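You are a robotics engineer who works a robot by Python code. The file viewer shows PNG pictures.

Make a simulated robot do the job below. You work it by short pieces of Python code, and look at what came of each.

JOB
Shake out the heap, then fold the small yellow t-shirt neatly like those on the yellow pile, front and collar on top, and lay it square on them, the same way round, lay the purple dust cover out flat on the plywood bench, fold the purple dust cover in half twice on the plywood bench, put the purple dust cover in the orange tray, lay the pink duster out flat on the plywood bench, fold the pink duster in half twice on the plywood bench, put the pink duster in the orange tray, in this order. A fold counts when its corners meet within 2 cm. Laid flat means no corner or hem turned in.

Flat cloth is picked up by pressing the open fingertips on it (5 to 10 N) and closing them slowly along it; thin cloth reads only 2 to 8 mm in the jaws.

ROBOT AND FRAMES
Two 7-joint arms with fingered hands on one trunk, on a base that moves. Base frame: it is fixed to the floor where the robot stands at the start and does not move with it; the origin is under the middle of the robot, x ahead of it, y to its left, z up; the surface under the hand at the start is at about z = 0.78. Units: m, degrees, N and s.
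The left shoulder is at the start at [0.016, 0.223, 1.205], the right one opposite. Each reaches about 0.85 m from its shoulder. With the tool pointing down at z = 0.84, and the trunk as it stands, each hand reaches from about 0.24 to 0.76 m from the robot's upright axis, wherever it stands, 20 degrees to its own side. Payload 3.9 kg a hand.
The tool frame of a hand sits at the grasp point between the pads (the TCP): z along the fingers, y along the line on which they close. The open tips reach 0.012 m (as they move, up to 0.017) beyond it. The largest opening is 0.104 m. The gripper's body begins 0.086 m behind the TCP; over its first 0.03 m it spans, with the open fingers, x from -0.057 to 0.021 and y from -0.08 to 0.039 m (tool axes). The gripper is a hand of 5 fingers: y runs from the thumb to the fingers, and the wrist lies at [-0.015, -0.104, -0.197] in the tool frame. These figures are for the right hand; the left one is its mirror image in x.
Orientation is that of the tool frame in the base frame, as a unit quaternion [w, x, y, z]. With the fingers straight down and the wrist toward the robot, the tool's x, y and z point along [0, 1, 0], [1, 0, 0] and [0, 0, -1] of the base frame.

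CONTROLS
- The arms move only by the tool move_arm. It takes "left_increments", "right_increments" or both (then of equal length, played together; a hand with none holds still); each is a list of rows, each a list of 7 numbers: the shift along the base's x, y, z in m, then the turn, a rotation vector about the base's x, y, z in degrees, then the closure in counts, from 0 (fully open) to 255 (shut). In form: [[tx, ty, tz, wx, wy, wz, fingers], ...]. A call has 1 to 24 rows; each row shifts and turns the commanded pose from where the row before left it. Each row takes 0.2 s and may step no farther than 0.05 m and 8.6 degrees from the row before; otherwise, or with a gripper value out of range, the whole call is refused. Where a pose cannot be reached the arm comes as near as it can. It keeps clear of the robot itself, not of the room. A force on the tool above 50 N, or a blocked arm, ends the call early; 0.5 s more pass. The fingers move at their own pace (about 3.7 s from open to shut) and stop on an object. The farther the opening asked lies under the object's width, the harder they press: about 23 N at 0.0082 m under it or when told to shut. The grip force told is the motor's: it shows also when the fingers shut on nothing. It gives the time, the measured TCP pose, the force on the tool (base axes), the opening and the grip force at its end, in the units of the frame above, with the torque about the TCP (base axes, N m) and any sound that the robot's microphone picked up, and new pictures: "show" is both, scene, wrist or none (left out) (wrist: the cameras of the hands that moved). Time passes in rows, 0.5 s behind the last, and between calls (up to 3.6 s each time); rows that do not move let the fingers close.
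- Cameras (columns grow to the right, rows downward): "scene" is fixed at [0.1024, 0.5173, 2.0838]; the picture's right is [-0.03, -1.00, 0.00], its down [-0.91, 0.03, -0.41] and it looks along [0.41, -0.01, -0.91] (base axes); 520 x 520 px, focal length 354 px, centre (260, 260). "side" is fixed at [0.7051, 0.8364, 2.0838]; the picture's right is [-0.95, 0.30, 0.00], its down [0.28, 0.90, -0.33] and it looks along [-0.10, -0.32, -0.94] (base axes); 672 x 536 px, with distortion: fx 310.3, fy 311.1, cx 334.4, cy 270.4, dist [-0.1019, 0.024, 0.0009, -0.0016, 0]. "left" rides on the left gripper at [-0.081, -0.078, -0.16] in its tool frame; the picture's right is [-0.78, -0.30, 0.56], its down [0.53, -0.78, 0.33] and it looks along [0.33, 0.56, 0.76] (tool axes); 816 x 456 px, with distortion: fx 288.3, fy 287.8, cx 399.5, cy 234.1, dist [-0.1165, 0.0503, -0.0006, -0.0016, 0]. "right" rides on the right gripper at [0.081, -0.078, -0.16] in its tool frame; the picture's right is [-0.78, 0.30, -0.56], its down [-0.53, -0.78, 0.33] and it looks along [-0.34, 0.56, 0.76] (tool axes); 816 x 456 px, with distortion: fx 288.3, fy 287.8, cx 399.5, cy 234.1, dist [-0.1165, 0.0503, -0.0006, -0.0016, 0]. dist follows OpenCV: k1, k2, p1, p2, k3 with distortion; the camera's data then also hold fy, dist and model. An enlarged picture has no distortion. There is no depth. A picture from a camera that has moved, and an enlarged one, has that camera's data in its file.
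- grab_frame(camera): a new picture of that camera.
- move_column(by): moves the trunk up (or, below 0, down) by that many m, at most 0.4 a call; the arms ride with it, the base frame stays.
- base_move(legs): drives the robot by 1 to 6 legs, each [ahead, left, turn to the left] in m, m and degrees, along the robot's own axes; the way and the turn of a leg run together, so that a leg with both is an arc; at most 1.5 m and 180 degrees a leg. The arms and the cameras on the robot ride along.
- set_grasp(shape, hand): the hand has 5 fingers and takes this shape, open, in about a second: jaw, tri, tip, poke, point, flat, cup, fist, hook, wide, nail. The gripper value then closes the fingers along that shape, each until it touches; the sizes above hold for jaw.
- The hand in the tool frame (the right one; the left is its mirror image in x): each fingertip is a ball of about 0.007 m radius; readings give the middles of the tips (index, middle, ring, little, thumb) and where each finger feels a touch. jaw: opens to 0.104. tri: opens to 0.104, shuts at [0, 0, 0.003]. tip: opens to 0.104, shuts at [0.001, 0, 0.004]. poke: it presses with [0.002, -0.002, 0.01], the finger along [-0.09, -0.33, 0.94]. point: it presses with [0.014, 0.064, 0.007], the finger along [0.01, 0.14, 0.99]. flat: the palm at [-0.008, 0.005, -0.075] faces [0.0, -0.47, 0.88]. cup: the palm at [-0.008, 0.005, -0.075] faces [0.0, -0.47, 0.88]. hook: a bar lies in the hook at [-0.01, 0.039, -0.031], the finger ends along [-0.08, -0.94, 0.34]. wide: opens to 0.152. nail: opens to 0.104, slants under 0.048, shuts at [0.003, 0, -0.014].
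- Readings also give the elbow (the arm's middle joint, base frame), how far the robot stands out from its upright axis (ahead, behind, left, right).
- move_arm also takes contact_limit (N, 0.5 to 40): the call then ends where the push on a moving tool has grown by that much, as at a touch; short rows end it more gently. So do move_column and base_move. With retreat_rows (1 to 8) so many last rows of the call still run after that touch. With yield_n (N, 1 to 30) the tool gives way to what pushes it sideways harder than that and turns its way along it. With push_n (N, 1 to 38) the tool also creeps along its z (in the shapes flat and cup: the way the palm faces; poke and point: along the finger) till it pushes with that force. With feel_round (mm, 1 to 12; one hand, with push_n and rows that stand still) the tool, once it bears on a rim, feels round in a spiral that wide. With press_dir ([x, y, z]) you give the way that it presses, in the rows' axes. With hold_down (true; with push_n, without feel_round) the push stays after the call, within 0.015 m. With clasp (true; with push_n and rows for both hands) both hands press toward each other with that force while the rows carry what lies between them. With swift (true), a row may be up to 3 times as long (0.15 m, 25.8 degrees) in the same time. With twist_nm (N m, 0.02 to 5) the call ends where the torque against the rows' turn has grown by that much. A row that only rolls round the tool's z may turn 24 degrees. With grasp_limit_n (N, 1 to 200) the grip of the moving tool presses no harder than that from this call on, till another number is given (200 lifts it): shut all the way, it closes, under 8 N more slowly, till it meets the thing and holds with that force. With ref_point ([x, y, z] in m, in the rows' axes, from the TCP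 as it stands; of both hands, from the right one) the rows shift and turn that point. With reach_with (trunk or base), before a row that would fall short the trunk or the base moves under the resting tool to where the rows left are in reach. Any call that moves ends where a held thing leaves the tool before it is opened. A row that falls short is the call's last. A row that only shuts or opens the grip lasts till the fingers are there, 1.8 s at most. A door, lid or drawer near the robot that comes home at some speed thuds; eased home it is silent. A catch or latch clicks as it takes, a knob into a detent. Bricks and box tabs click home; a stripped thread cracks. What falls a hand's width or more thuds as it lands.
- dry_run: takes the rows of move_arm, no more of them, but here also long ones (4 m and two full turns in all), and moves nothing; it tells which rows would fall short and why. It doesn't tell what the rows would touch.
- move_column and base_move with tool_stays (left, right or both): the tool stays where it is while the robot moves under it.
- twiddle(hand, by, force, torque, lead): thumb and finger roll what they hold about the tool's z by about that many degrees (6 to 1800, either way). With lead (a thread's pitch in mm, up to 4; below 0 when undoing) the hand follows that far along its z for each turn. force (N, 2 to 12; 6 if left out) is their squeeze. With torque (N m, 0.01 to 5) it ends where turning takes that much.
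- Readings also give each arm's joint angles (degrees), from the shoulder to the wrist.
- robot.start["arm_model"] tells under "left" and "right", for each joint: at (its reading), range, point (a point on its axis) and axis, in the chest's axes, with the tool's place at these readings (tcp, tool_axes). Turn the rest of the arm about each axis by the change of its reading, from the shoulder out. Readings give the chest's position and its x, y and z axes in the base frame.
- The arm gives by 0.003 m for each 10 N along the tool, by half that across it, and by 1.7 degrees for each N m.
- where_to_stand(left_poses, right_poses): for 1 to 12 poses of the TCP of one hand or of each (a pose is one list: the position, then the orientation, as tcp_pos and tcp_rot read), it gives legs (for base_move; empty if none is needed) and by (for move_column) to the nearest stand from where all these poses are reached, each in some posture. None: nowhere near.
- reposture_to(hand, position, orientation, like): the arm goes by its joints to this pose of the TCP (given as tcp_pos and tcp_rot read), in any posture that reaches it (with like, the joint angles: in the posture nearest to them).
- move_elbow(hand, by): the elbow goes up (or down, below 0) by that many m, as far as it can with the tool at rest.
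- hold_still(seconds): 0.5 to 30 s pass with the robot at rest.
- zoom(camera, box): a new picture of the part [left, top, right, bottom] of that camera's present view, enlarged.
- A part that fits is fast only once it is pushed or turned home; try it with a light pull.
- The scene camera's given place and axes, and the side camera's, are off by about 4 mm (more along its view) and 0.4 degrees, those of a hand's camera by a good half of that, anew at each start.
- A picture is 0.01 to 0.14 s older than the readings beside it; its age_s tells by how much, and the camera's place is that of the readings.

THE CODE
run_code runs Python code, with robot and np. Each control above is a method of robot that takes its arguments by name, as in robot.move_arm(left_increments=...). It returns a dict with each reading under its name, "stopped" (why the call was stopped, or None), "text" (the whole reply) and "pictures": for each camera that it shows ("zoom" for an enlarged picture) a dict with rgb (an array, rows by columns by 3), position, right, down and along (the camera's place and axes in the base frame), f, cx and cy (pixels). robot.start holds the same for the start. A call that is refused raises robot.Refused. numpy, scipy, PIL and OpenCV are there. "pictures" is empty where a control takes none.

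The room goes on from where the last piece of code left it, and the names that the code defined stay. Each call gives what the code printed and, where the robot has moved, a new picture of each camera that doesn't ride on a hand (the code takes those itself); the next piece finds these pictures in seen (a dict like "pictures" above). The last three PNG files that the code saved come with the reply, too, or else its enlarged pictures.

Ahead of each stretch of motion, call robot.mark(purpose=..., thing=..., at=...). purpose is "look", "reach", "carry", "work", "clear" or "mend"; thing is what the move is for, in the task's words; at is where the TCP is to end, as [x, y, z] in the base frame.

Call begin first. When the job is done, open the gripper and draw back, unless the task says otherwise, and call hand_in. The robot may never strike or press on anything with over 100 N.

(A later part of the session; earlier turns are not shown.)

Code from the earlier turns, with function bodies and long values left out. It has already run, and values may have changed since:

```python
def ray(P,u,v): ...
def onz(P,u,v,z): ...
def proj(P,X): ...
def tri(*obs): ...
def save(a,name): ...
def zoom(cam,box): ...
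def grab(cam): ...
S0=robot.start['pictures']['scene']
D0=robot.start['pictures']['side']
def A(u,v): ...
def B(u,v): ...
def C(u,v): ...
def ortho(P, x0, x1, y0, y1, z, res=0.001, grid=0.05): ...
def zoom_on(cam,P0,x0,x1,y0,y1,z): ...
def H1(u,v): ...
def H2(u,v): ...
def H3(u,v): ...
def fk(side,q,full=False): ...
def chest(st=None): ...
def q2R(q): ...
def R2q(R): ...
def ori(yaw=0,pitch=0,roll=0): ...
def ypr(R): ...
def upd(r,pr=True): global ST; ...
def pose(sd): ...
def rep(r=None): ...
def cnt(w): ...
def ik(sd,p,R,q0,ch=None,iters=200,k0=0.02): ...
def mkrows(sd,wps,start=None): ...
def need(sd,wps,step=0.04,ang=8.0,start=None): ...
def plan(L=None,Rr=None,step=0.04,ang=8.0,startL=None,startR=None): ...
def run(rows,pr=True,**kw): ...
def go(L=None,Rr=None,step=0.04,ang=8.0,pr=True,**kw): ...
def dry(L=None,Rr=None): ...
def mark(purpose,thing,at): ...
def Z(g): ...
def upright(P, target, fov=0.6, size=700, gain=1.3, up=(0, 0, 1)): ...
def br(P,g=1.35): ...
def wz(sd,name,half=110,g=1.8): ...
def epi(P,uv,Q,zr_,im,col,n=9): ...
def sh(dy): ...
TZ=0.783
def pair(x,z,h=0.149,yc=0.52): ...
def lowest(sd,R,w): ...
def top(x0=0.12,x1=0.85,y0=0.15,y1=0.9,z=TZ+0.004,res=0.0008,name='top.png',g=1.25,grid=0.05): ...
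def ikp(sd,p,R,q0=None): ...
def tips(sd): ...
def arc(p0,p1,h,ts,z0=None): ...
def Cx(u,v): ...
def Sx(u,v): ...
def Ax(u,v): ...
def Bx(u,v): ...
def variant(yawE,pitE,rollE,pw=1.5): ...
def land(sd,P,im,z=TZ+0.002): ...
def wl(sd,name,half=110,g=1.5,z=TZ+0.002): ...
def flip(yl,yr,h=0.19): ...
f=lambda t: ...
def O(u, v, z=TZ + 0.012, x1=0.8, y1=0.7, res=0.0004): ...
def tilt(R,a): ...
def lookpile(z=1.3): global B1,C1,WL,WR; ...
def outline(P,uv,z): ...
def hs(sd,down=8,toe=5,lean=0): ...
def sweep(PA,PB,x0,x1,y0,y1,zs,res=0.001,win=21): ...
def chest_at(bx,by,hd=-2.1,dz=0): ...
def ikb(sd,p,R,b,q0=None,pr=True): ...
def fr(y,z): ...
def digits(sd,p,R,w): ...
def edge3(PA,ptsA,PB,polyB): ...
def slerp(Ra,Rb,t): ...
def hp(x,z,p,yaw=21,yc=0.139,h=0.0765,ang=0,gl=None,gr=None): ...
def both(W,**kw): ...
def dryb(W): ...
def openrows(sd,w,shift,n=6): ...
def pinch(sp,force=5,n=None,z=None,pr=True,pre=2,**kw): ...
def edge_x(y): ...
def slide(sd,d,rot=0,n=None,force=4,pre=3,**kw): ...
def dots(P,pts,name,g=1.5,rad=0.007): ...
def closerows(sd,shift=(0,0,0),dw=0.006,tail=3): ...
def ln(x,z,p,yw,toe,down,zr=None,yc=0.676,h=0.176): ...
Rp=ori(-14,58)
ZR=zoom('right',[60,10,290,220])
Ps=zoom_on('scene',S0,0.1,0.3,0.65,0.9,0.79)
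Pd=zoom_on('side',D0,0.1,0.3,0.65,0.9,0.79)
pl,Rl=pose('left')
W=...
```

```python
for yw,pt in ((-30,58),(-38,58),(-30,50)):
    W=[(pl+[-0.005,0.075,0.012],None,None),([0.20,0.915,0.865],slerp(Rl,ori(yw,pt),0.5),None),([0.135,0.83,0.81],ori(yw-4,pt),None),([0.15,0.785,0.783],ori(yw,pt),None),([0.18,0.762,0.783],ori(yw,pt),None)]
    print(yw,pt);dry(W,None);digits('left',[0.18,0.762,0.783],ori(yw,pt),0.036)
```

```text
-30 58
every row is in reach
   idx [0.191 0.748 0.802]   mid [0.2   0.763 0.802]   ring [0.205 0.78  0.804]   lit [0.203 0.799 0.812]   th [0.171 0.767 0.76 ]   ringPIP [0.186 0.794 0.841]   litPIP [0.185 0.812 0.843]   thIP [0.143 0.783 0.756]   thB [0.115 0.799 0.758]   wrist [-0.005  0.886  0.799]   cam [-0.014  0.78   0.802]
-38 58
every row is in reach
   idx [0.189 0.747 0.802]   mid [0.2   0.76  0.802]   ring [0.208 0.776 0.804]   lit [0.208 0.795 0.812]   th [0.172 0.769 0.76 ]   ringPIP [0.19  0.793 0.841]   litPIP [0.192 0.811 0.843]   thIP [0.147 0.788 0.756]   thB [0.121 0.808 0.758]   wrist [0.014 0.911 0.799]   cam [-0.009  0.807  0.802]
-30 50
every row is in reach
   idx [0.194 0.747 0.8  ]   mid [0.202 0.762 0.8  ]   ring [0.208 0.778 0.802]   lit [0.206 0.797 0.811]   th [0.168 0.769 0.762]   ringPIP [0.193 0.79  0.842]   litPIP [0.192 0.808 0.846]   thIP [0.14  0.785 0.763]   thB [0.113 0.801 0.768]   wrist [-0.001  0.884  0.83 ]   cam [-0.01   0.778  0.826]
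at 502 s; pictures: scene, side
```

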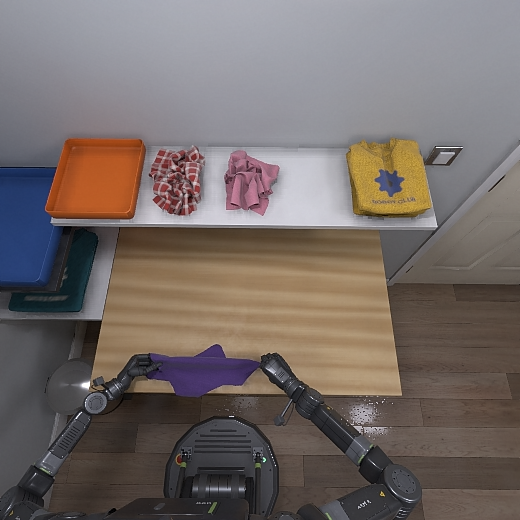

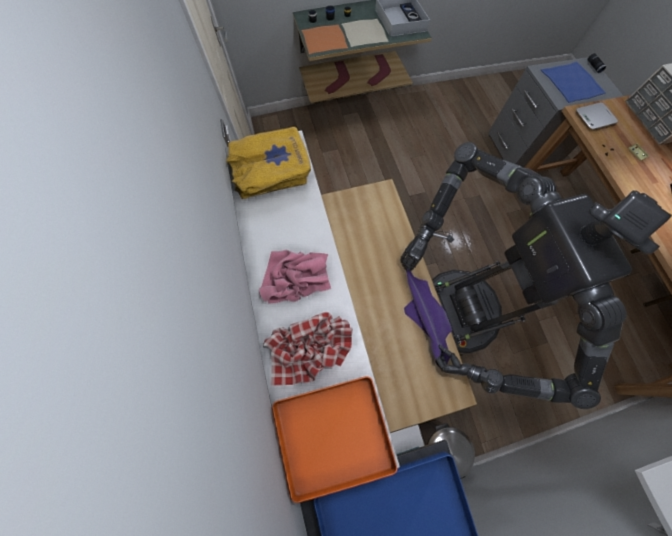

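```python
pl,Rl=pose('left');pr_,Rr_=pose('right')
mark('clear','purple dust cover',pl+[-0.005,0.08,0.012])
g=cnt(0.036)
r=go([(pl+[0,0,0.001],None,g,7),(pl+[-0.002,0.04,0.002],None,g,4),(pl+[-0.005,0.08,0.012],None,g,2)],[(pr_+[0,0,-0.006],None,None,7),(pr_+[0,0,-0.014],None,None,4),(None,None,None,2)])
ZR=zoom('right',[40,0,290,220]);save(br(ZR,1.5),'r.png')
Ps=zoom_on('scene',S0,0.1,0.4,0.6,1.0,0.79);save(br(Ps,1.5),'s.png')
```

```text
| left joints allow a turn about the tool's z of: [110.0, -160.0]
  | right joints allow a turn about the tool's z of: [100.0, -260.0]
  L [0.2737 0.9321 0.8498] ypr [ 10. -20. -79.] F [-0.2, 0.6, -0.2] w 0.0348 g 0.2 q [-10, 50, -10, 97, 120, -32, 17] el [-0.135, 1.165, 0.99]
  R [0.2653 0.5005 0.8056] ypr [42. 30. -0.] F [0.1, -0.5, -0.3] w 0.0 g 23.0 q [23, 62, -60, 108, 21, -2, 31] el [-0.079, 0.187, 1.048]
  t 506.4 base [-0.1448, 0.693, -2.1] chest [-0.1731, 0.694, 1.203]
at 506 s; pictures: scene, side, r.png, s.png
```

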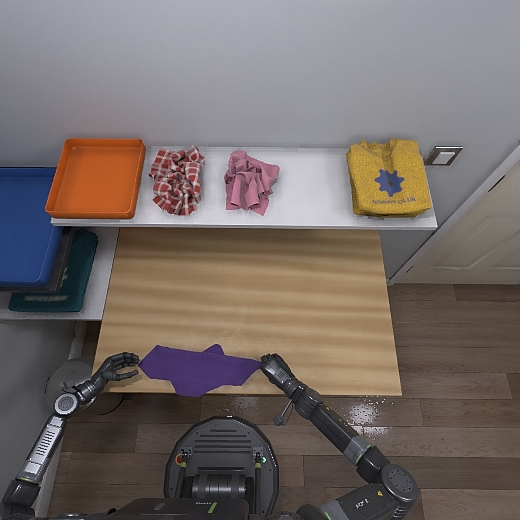

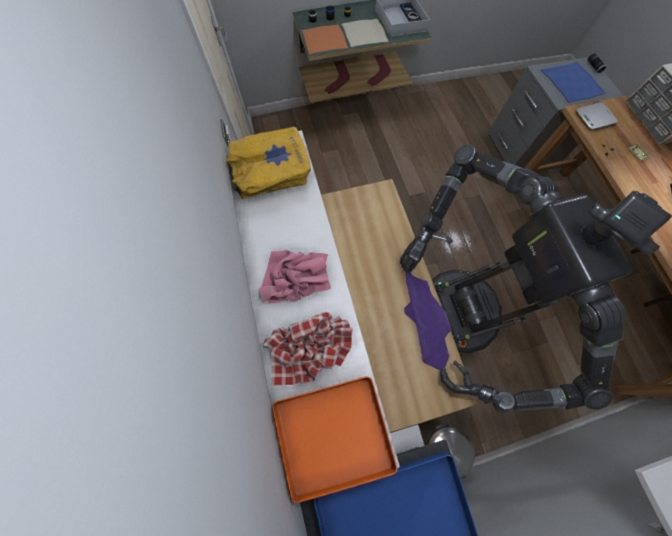

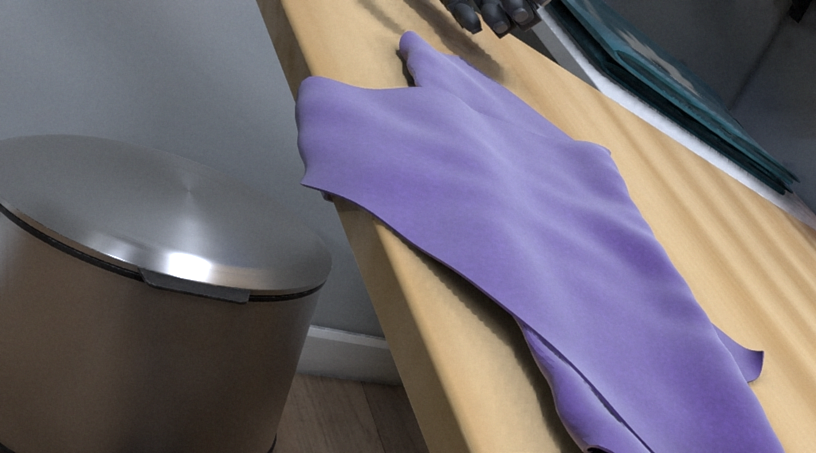

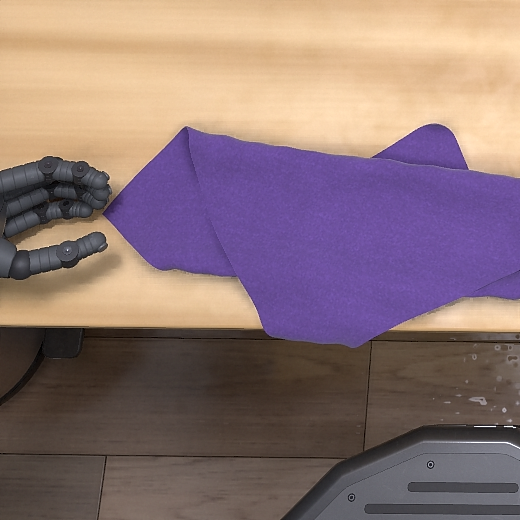

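```python
pl,Rl=pose('left')
W=[([0.205,0.915,0.865],slerp(Rl,ori(-30,58),0.5),None),([0.135,0.83,0.80],ori(-34,58),None),([0.15,0.778,0.772],ori(-30,58),None)]
dry(W,None)
mark('reach','purple dust cover',[0.178,0.762,0.78])
r=go(W,None)
ZL=wz('left','l.png',half=90,g=1.6)
ZR=zoom('right',[40,0,290,220]);save(br(ZR,1.5),'r.png')
Ps=zoom_on('scene',S0,0.1,0.3,0.65,0.9,0.79);save(br(Ps,1.5),'s.png')
print(tips('left'))
```

```text
every row is in reach
  | left joints allow a turn about the tool's z of: [270.0, -10.0]
  L [0.1501 0.7772 0.7725] ypr [-31.  58.   0.] F [-0.7, 0.3, -0.2] w 0.0348 g 0.0 q [-35, -2, 0, 103, 131, -40, -137] el [-0.303, 0.913, 0.927]
  R [0.2648 0.4995 0.8055] ypr [42. 30. -0.] F [0.3, -0.1, -0.5] w 0.0 g 23.2 q [23, 62, -60, 107, 21, -2, 31] el [-0.078, 0.187, 1.048]
  t 510.6 base [-0.1448, 0.693, -2.1] chest [-0.1743, 0.6923, 1.2031]
[[0.161  0.7637 0.7921]
 [0.169  0.7782 0.7918]
 [0.1754 0.7939 0.7945]
 [0.1751 0.8112 0.8029]
 [0.1409 0.783  0.7491]]
at 511 s; pictures: scene, side, l.png, r.png, s.png
```

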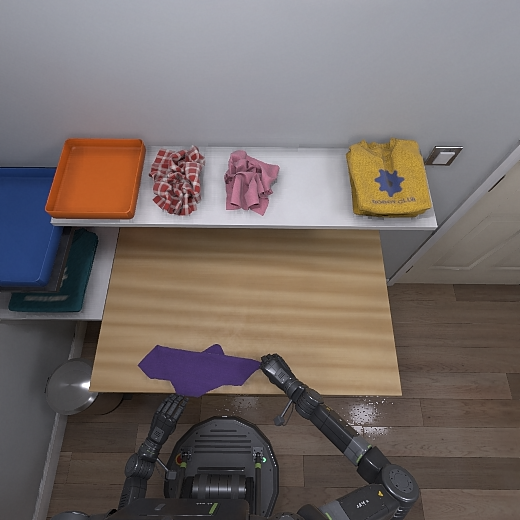

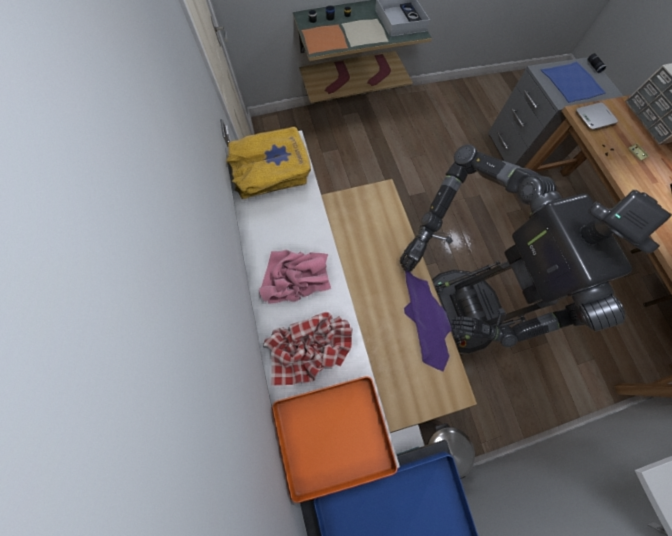

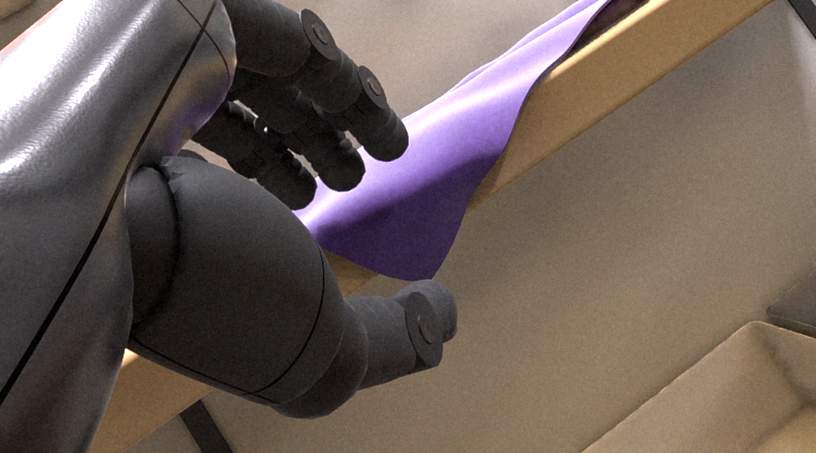

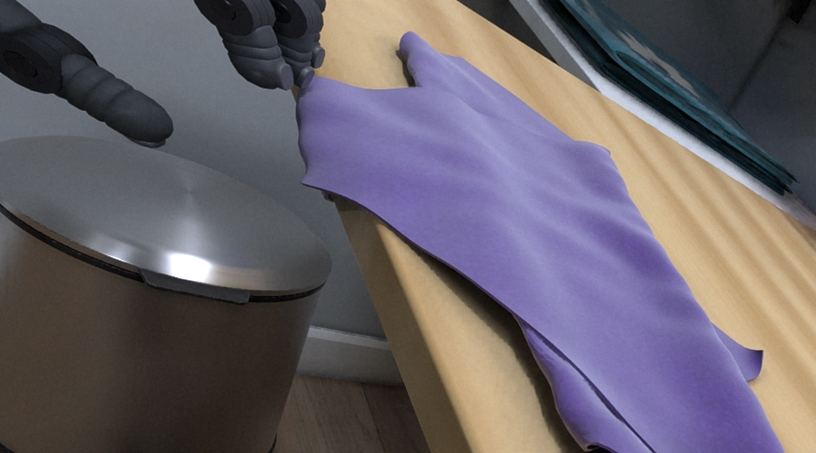

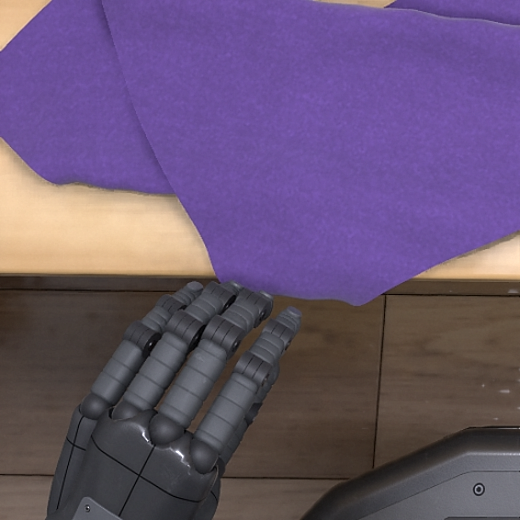

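```python
print(tri((ZL,425,279),(ZR,328,197)))
def onx(P,u,v,x):
    o,d=ray(P,u,v);return o+d*(x-o[0])/d[0]
for uv in ((425,279),(440,268),(470,200),(505,150),(540,82),(325,248),(370,268),(300,215)):
    print(uv,onx(ZL,*uv,0.172).round(3),onx(ZL,*uv,0.182).round(3),onx(ZL,*uv,0.195).round(3))
print('bench',onx(ZL,600,45,0.179).round(3),onx(ZL,620,112,0.179).round(3))
z_=zoom('left',[375,235,465,320]);save(br(z_,2.4),'l.png');ZL2=z_
z_=zoom('right',[100,50,190,120]);save(br(z_,2.2),'r.png');ZR2=z_
```

```text
(array([0.1941, 0.777 , 0.7434]), [0.0011, 0.0011])
(425, 279) [0.172 0.779 0.749] [0.182 0.778 0.747] [0.195 0.777 0.744]
(440, 268) [0.172 0.773 0.749] [0.182 0.772 0.747] [0.195 0.771 0.744]
(470, 200) [0.172 0.754 0.76 ] [0.182 0.752 0.759] [0.195 0.749 0.757]
(505, 150) [0.172 0.735 0.767] [0.182 0.733 0.766] [0.195 0.729 0.765]
(540, 82) [0.172 0.713 0.779] [0.182 0.709 0.778] [0.195 0.704 0.777]
(325, 248) [0.172 0.799 0.773] [0.182 0.8   0.773] [0.195 0.8   0.772]
(370, 268) [0.172 0.791 0.761] [0.182 0.791 0.76 ] [0.195 0.791 0.758]
(300, 215) [0.172 0.8   0.786] [0.182 0.801 0.786] [0.195 0.801 0.785]
bench [0.179 0.685 0.777] [0.179 0.693 0.755]
at 511 s; pictures: l.png, r.png
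```

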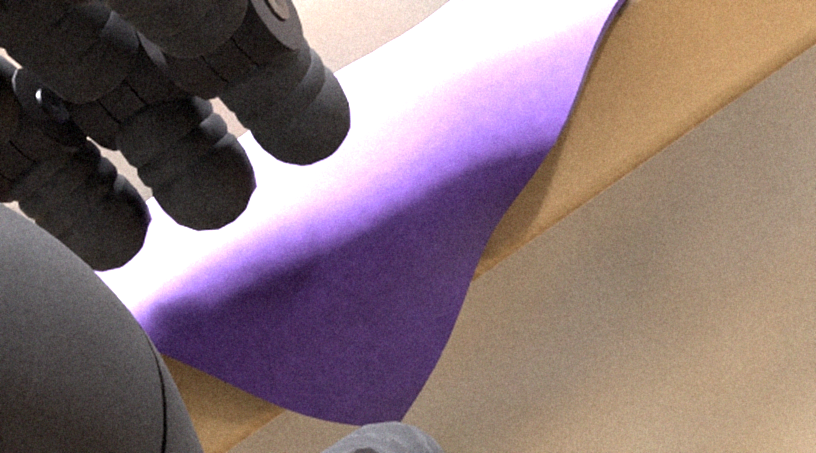

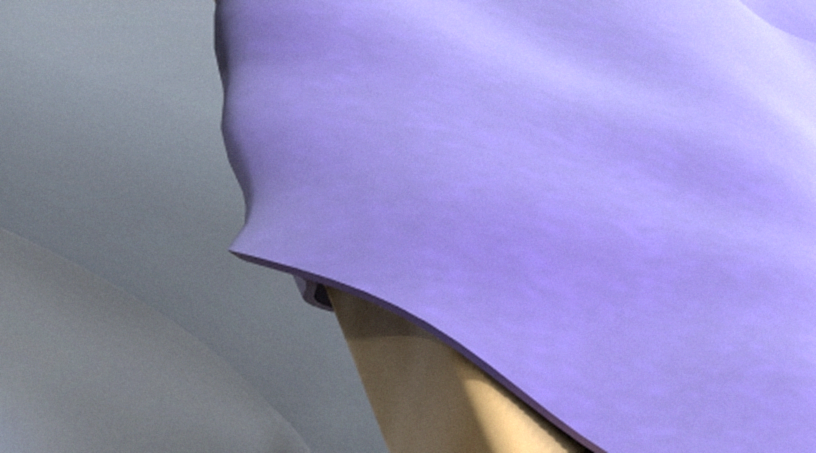

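```python
Rp=ori(-26,58);w=0.06
off=Rp@np.array([0.011,w/2+0.007,0.004])   # middle tip from TCP
p1=np.array([0.199,0.772,0.801])-off
print(p1);digits('left',p1,Rp,w)
W=[(p1+[-0.014,0.006,0.004],Rp,cnt(w),4),(p1,None,None,2)]
dry([(a,b,c) for a,b,c,_ in W]+[(p1+[0.03,-0.003,-0.01],None,None)],None)
mark('mend','purple dust cover',p1+[0.028,-0.003,-0.009])
r=go(W,None)
print(tips('left'))
ZL=wz('left','l.png',half=90,g=1.4)
```

```text
[0.1735 0.7722 0.7717]
   idx [0.192 0.757 0.801]   mid [0.199 0.772 0.801]   ring [0.203 0.789 0.803]   lit [0.199 0.807 0.811]   th [0.158 0.78  0.739]   ringPIP [0.181 0.803 0.836]   litPIP [0.178 0.821 0.838]   thIP [0.132 0.793 0.739]   thB [0.106 0.805 0.747]   wrist [-0.02   0.883  0.788]   cam [-0.021  0.777  0.79 ]
every row is in reach
  | left joints allow a turn about the tool's z of: [270.0, -10.0]
  L [0.1739 0.7732 0.7712] ypr [-26.  58.  -0.] F [-0.7, 0.2, 0.3] w 0.06 g 0.2 q [-32, -1, -4, 102, 138, -34, -144] el [-0.29, 0.913, 0.919]
  R [0.2649 0.4996 0.8056] ypr [42. 30. -0.] F [0.4, -0.2, -0.4] w 0.0 g 22.8 q [23, 62, -60, 108, 21, -2, 31] el [-0.078, 0.187, 1.048]
  t 512.3 base [-0.1448, 0.693, -2.1] chest [-0.1742, 0.6923, 1.203]
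[[0.1925 0.7581 0.8012]
 [0.1982 0.7737 0.7998]
 [0.2037 0.7886 0.8031]
 [0.2018 0.8065 0.8105]
 [0.158  0.7806 0.7371]]
at 512 s; pictures: scene, side, l.png
```

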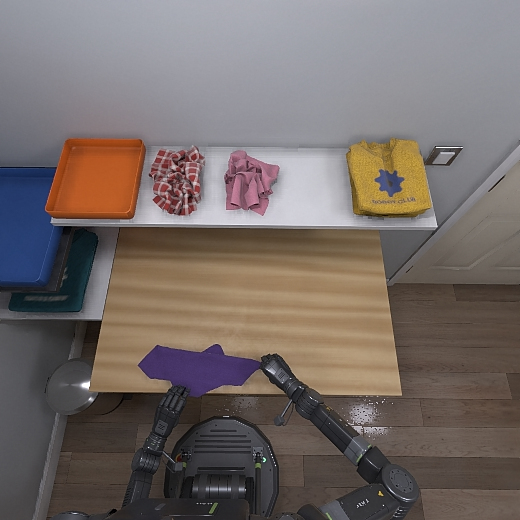

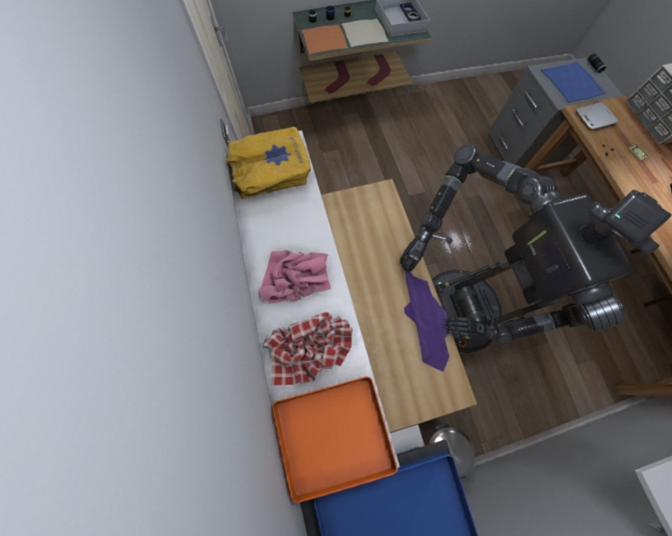

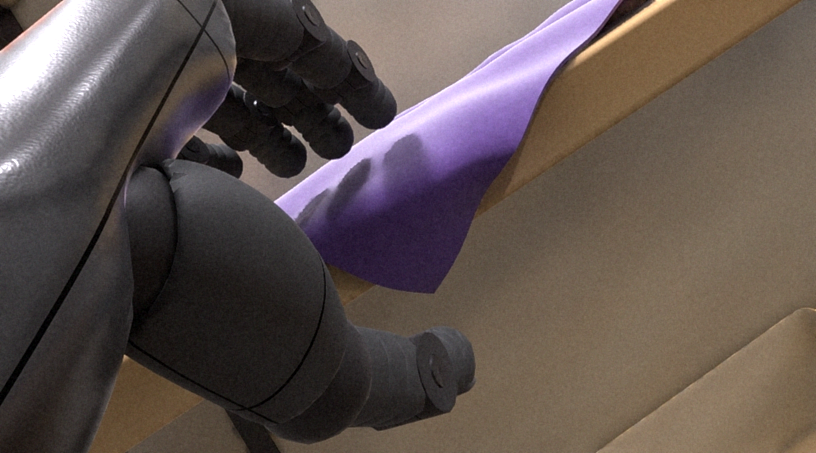

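```python
pl,Rl=pose('left')
mark('work','purple dust cover',pl+[0.026,-0.002,-0.009])
go([(pl+[0,0,-0.006],None,None,1)],None,pr=False)
r=slide('left',(0.026,-0.002),n=4,force=3,pre=4)
print(r['stopped'],tips('left'))
ZL=wz('left','l.png',half=80,g=1.4)
ZR=zoom('right',[70,30,210,140]);save(br(ZR,1.6),'r.png')
```

```text
| left joints allow a turn about the tool's z of: [290.0, -10.0]
  L [0.1999 0.771  0.7575] ypr [-26.  58.  -0.] F [-1.2, 0.4, 2.2] w 0.0619 g 0.0 q [-27, -2, -3, 96, 137, -34, -144] el [-0.264, 0.908, 0.906]
  R [0.2648 0.4996 0.8056] ypr [42. 30. -0.] F [0.5, -0.3, -0.4] w 0.0 g 23.3 q [23, 62, -60, 107, 21, -2, 31] el [-0.078, 0.187, 1.048]
  t 515.1 base [-0.1449, 0.693, -2.1] chest [-0.1743, 0.6923, 1.203]
None [[0.2181 0.7557 0.7878]
 [0.2263 0.7699 0.7876]
 [0.2296 0.7865 0.7895]
 [0.2276 0.8044 0.7969]
 [0.1841 0.7783 0.7233]]
at 515 s; pictures: scene, side, l.png, r.png
```

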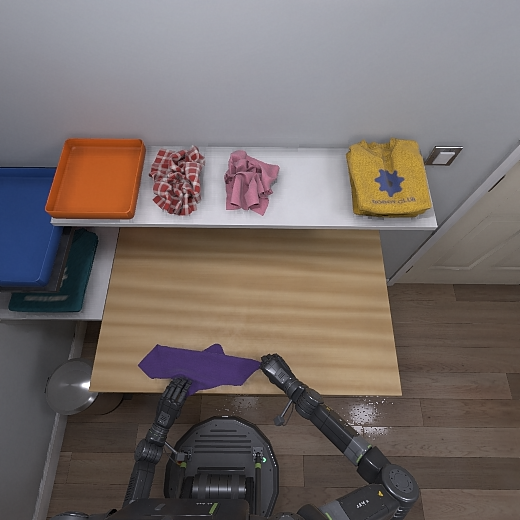

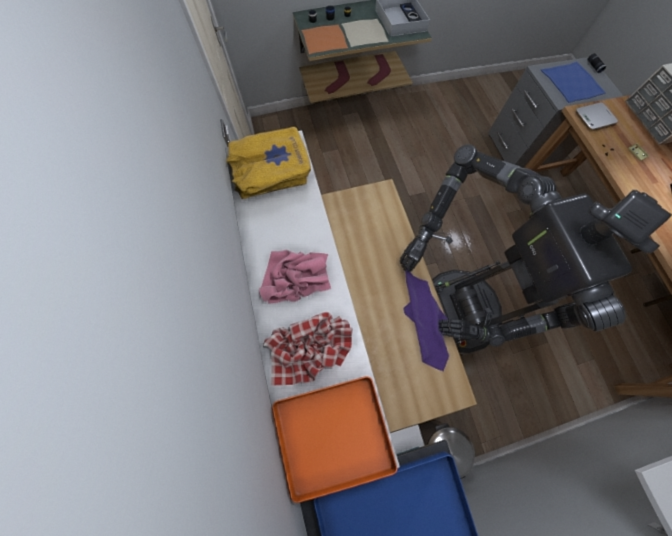

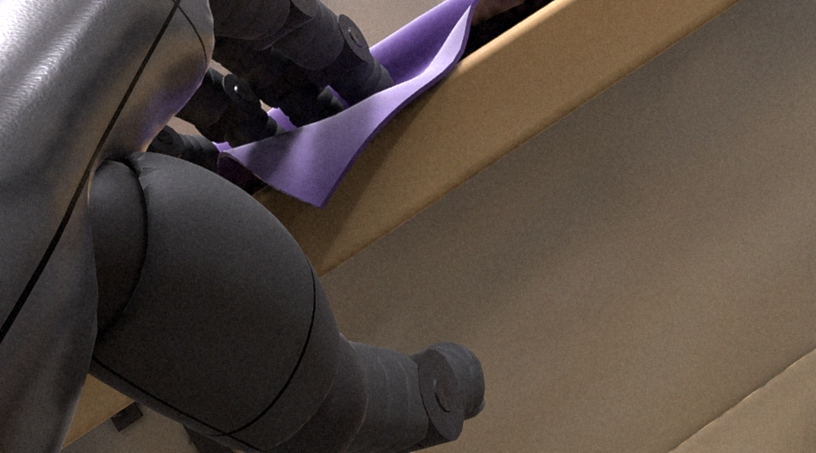

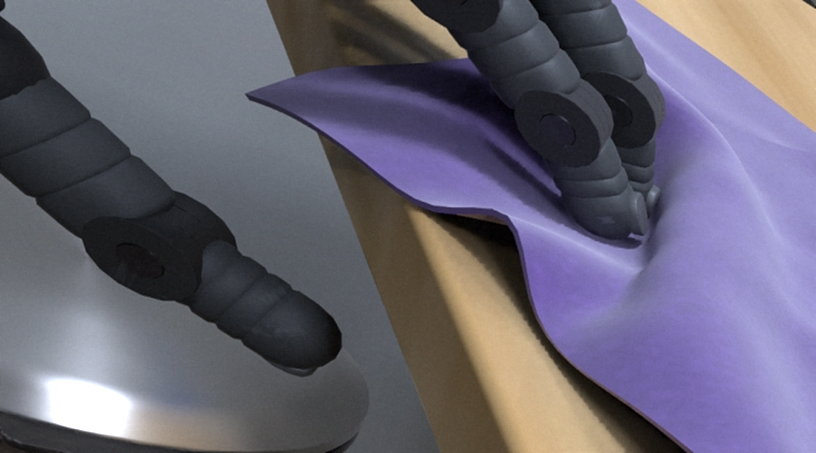

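```python
print(tri((ZL,320,206),(ZR,248,96)))
print(tri((ZL,222,152),(ZR,470,60)))
for uv in ((330,135),(430,208),(510,215)): print(onz(ZR,*uv,0.788).round(3))
print(edge_x(0.775)-0.009)
```

```text
(array([0.1737, 0.7842, 0.7686]), [0.0009, 0.0009])
(array([0.2069, 0.7989, 0.7909]), [0.0024, 0.0024])
[0.173 0.733 0.788]
[0.183 0.719 0.788]
[0.197 0.728 0.788]
0.1829392523364486
at 515 s; pictures: none, as the robot has not moved
```

```python
pl,Rl=pose('left');w=0.042
th=lambda R,w: R@np.array([0,-(w/2+0.007),0.003])
p2=np.array([0.171,0.781,0.752])-th(Rp,w)
print(p2);digits('left',p2,Rp,w)
mark('reach','purple dust cover',p2)
r=go([(pl+[-0.002,0,0.012],None,None,2),(p2+[-0.004,0,-0.003],None,cnt(0.054),3),(p2,None,cnt(w),3)],None)
print(tips('left'))
ZL=wz('left','l.png',half=70,g=1.4)
ZR=zoom('right',[70,30,210,140]);save(br(ZR,1.6),'r.png')
```

```text
[0.182  0.7756 0.7773]
   idx [0.196 0.762 0.799]   mid [0.203 0.778 0.799]   ring [0.208 0.794 0.801]   lit [0.204 0.813 0.808]   th [0.171 0.781 0.752]   ringPIP [0.186 0.808 0.837]   litPIP [0.184 0.826 0.839]   thIP [0.143 0.795 0.749]   thB [0.115 0.808 0.752]   wrist [-0.011  0.886  0.794]   cam [-0.013  0.78   0.796]
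  | left joints allow a turn about the tool's z of: [270.0, -10.0]
  L [0.1819 0.7753 0.7775] ypr [-26.  58.  -0.] F [-0.7, 0.3, 0.1] w 0.0427 g 0.1 q [-32, -1, -3, 102, 136, -33, -141] el [-0.286, 0.913, 0.917]
  R [0.2649 0.4995 0.8057] ypr [42. 30. -0.] F [0.3, 0.1, -0.4] w 0.0 g 22.7 q [23, 62, -60, 108, 21, -2, 31] el [-0.078, 0.187, 1.048]
  t 517.2 base [-0.1448, 0.693, -2.1] chest [-0.1742, 0.6924, 1.203]
[[0.1958 0.7615 0.7989]
 [0.2029 0.777  0.7993]
 [0.2065 0.7931 0.8025]
 [0.2067 0.8112 0.8104]
 [0.1708 0.7809 0.7521]]
at 517 s; pictures: scene, side, l.png, r.png
```

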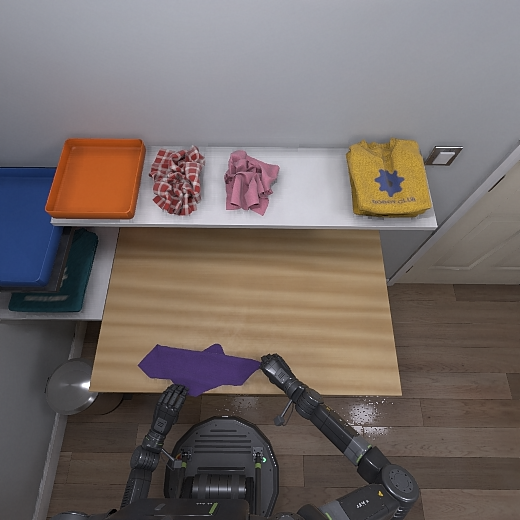

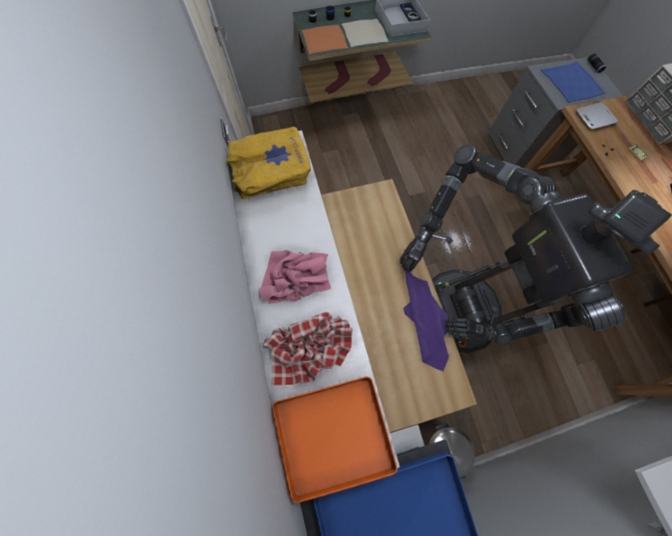

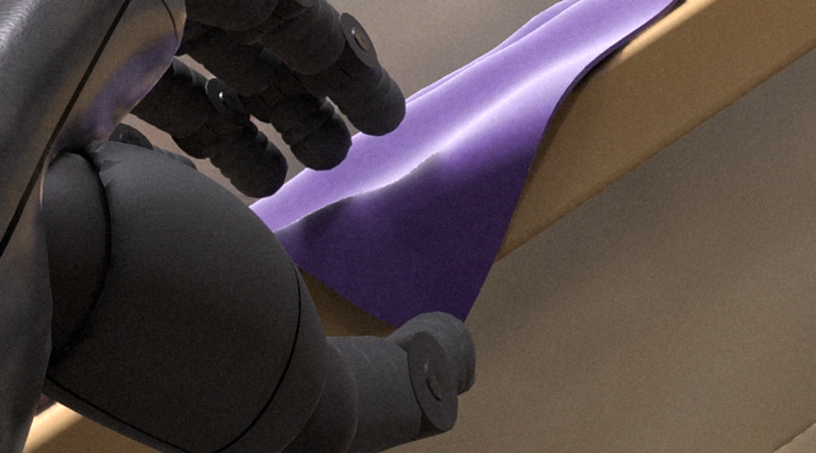

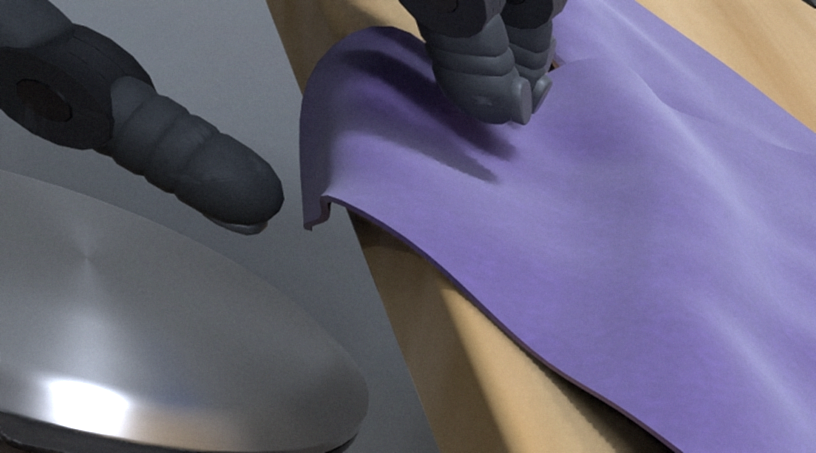

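```python
pl,Rl=pose('left');pr_,Rr_=pose('right')
mark('mend','purple dust cover',pr_+[0.075,-0.004,0.004])
r=go([(pl+[-0.003,-0.015,0.001],None,None,6)],[(pr_+[0.075,-0.004,0.004],None,None,6)])
ZL=wz('left','l.png',half=80,g=1.4)
ZR=zoom('right',[30,10,230,170]);save(br(ZR,1.6),'r.png')
Ps=zoom_on('scene',S0,0.1,0.45,0.45,0.95,0.79);save(br(Ps,1.4),'s.png')
```

```text
| left joints allow a turn about the tool's z of: [270.0, -10.0]
  | right joints allow a turn about the tool's z of: [130.0, -270.0]
  L [0.1795 0.7599 0.7782] ypr [-26.  58.  -0.] F [-0.5, 0.3, 0.2] w 0.0427 g 0.0 q [-32, -2, -6, 102, 138, -31, -145] el [-0.287, 0.91, 0.918]
  R [0.3396 0.4951 0.8095] ypr [42. 30. -0.] F [0.1, -0.1, -0.4] w 0.0 g 22.5 q [47, 57, -81, 94, 26, 3, 36] el [-0.008, 0.201, 1.068]
  t 519.0 base [-0.1448, 0.693, -2.1] chest [-0.1739, 0.6923, 1.2033]
at 519 s; pictures: scene, side, l.png, r.png, s.png
```

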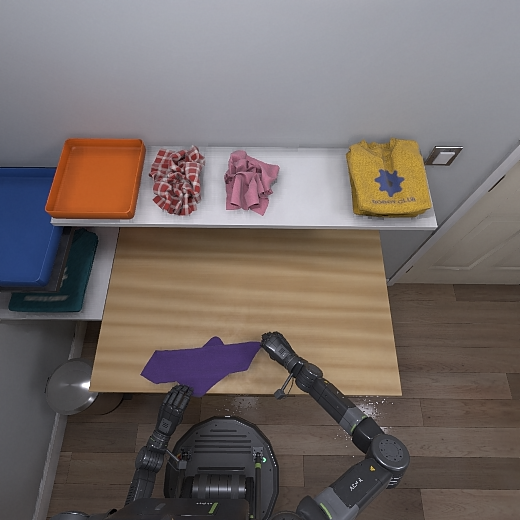

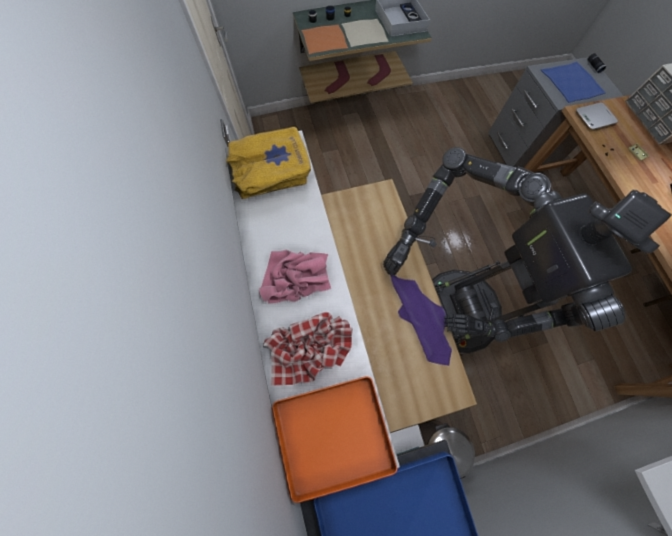

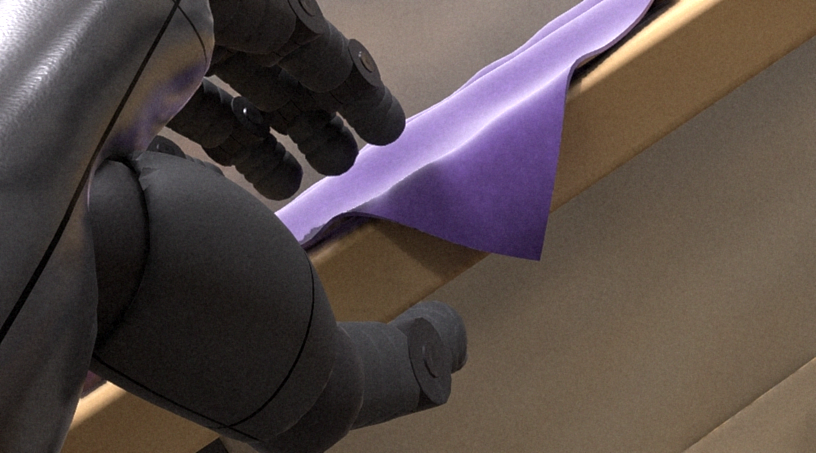

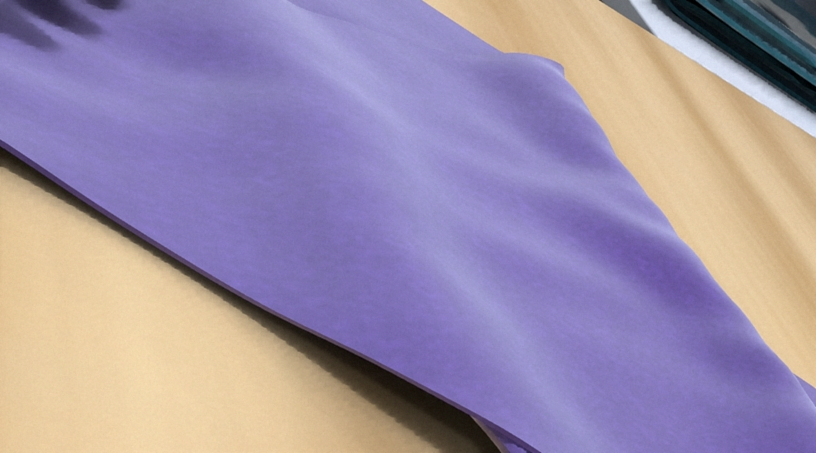

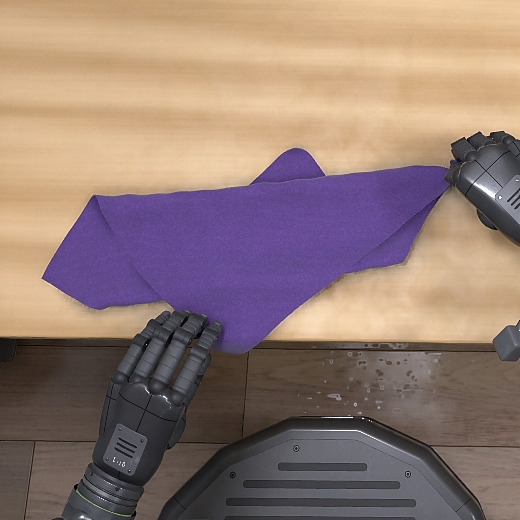

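```python
print(onx(ZL,540,260,0.170).round(4),onx(ZL,570,75,0.178).round(4),onx(ZL,360,212,0.182).round(4))
pl,Rl=pose('left');pr_,Rr_=pose('right')
mark('mend','purple dust cover',pr_+[0.032,0,0])
r=go([(pl+[-0.001,-0.028,0.002],None,None,5)],[(pr_+[0.032,0.0,0.0],None,None,5)])
ZL=wz('left','l.png',half=80,g=1.4)
ZR=grab('right');save(br(ZR,1.5),'r.png')
Ps=zoom_on('scene',S0,0.12,0.26,0.64,0.82,0.79);save(br(Ps,1.4),'s.png')
```

```text
[0.17   0.7382 0.751 ] [0.178  0.705  0.7823] [0.182  0.7676 0.7825]
  | left joints allow a turn about the tool's z of: [70.0, 0.0]
  | right joints allow a turn about the tool's z of: [190.0, -270.0]
  L [0.1783 0.7325 0.7801] ypr [-26.  58.  -0.] F [-0.6, 0.3, 0.2] w 0.0427 g 0.2 q [-32, -2, -10, 102, 143, -28, -152] el [-0.286, 0.907, 0.917]
  R [0.3723 0.4954 0.8098] ypr [42. 30. -0.] F [0.2, -0.1, -0.5] w 0.0 g 22.7 q [55, 53, -88, 88, 26, 6, 39] el [0.021, 0.213, 1.077]
  t 520.8 base [-0.1448, 0.693, -2.1] chest [-0.1735, 0.6923, 1.2029]
at 521 s; pictures: scene, side, l.png, r.png, s.png
```

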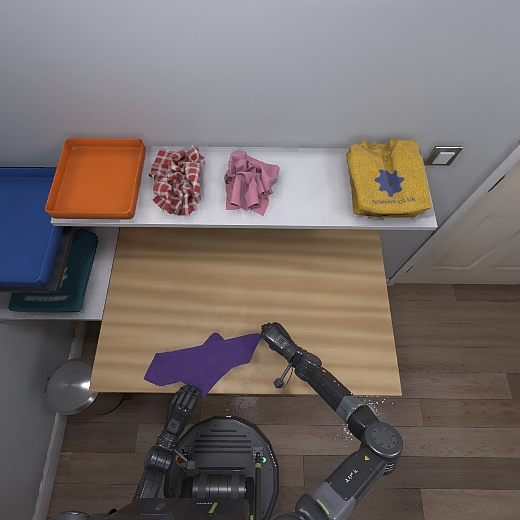

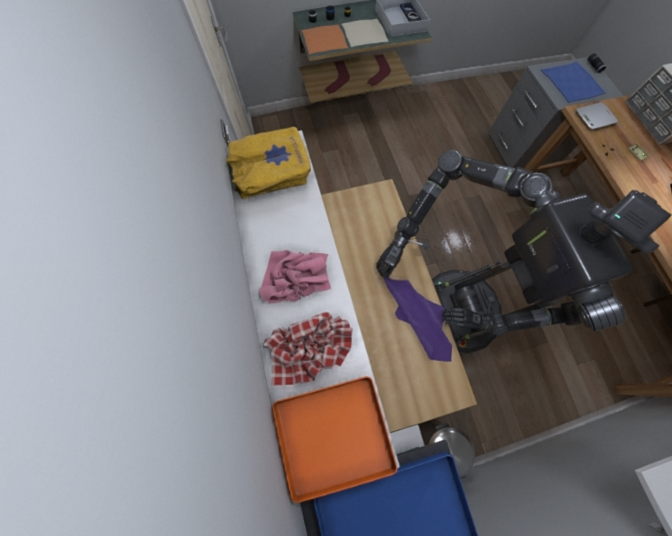

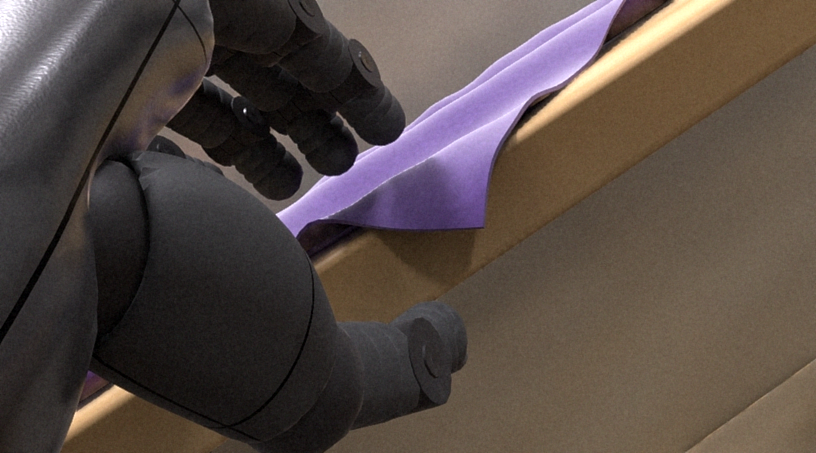

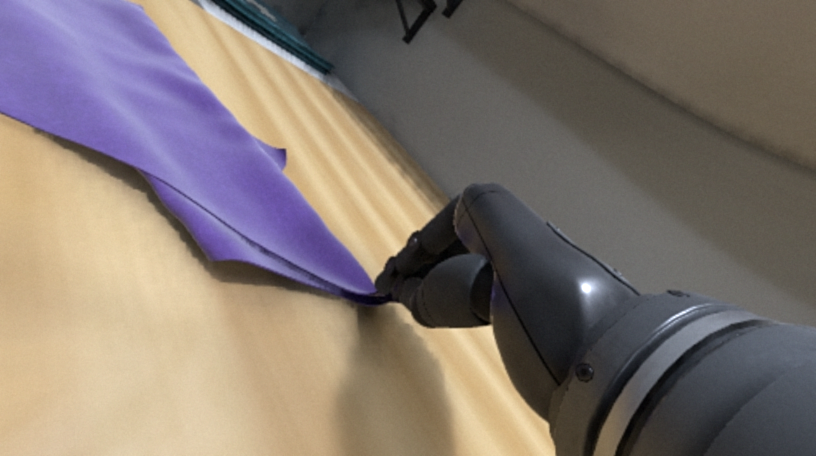

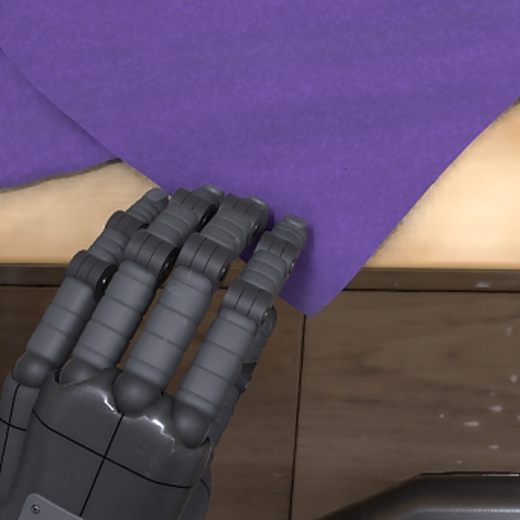

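```python
X,e=tri((ZL,484,227),(Ps,311,318));print(X,e)
print(onx(ZL,484,227,0.163).round(4),onx(ZL,510,130,0.18).round(4),onx(ZL,370,226,0.182).round(4),edge_x(0.72)-0.009)
print(onz(Ps,362,266,TZ+0.003).round(4),onz(Ps,250,266,TZ+0.003).round(4))
for j in robot.start['arm_model']['left']['joints'] if 'joints' in robot.start['arm_model']['left'] else []: print(j['range'])
WL=[([0.176,0.715,0.79],ori(-26,58),None),([0.22,0.76,0.88],ori(-32,48),None),([0.36,0.81,1.06],ori(-40,40),None),([0.5,0.83,1.14],ori(-40,40),None),([0.23,0.83,0.80],ori(-45,30),None)]
dry(WL,None)
```

```text
[0.1687 0.7167 0.7663] [0.0008, 0.0008]
[0.163  0.7181 0.7675] [0.18   0.6973 0.7809] [0.182  0.7398 0.7801] 0.1807289719626168
[0.1853 0.6944 0.786 ] [0.1866 0.7365 0.786 ]
every row is in reach
at 521 s; pictures: scene, side
```

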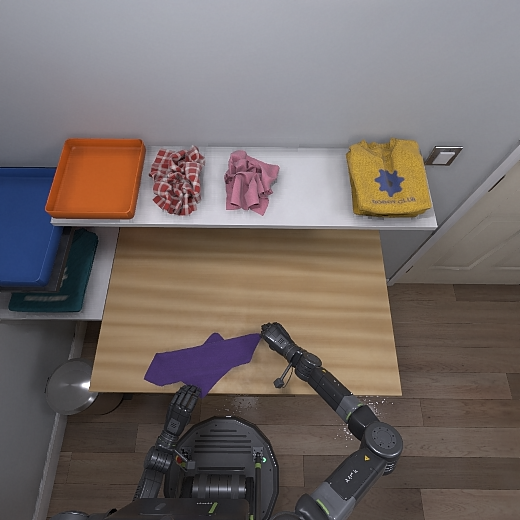

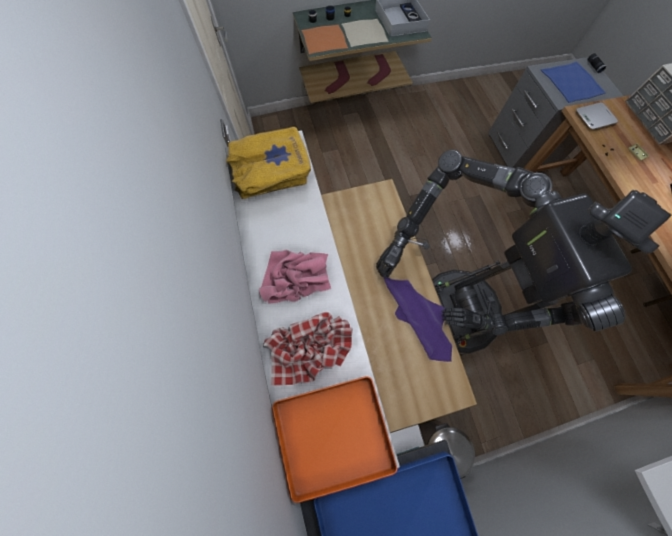

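```python
w=0.042
p2=np.array([0.172,0.7195,0.754])-th(Rp,w);p3=np.array([0.1735,0.7195,0.7855])-th(Rp,0.002)
print(p2,p3);digits('left',p3,Rp,0.002)
mark('reach','purple dust cover',p3)
r=go([(p2,Rp,None,2)],None,pr=False)
r=run({'left_increments':closerows('left',p3-pose('left')[0],dw=0.0055,tail=4)})
print(r['stopped'],tips('left'))
ZL=wz('left','l.png',half=70,g=1.4)
Ps=zoom_on('scene',S0,0.12,0.26,0.64,0.82,0.79);save(br(Ps,1.4),'s.png')
```

```text
[0.183  0.7141 0.7793] [0.175  0.7188 0.7939]
   idx [0.179 0.71  0.799]   mid [0.187 0.725 0.799]   ring [0.191 0.742 0.801]   lit [0.187 0.761 0.808]   th [0.174 0.72  0.786]   ringPIP [0.174 0.754 0.843]   litPIP [0.171 0.772 0.846]   thIP [0.142 0.735 0.776]   thB [0.108 0.752 0.769]   wrist [-0.018  0.83   0.81 ]   cam [-0.02   0.724  0.813]
  | left joints allow a turn about the tool's z of: [70.0, 0.0]
  L [0.1746 0.7192 0.7938] ypr [-26.  58.   1.] F [-0.2, -0.5, 0.3] w 0.0 g 22.5 q [-32, -1, -14, 105, 145, -25, -155] el [-0.29, 0.909, 0.92]
  R [0.3721 0.4952 0.8097] ypr [42. 30. -0.] F [-0.2, 0.4, -0.5] w 0.0 g 23.1 q [55, 53, -88, 88, 26, 6, 39] el [0.021, 0.213, 1.077]
  t 524.5 base [-0.1448, 0.693, -2.1] chest [-0.1735, 0.6922, 1.2032]
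None [[0.1763 0.712  0.7944]
 [0.1844 0.7256 0.7933]
 [0.1856 0.7436 0.7934]
 [0.1846 0.7607 0.8015]
 [0.1756 0.7196 0.7896]]
at 525 s; pictures: scene, side, l.png, s.png
```

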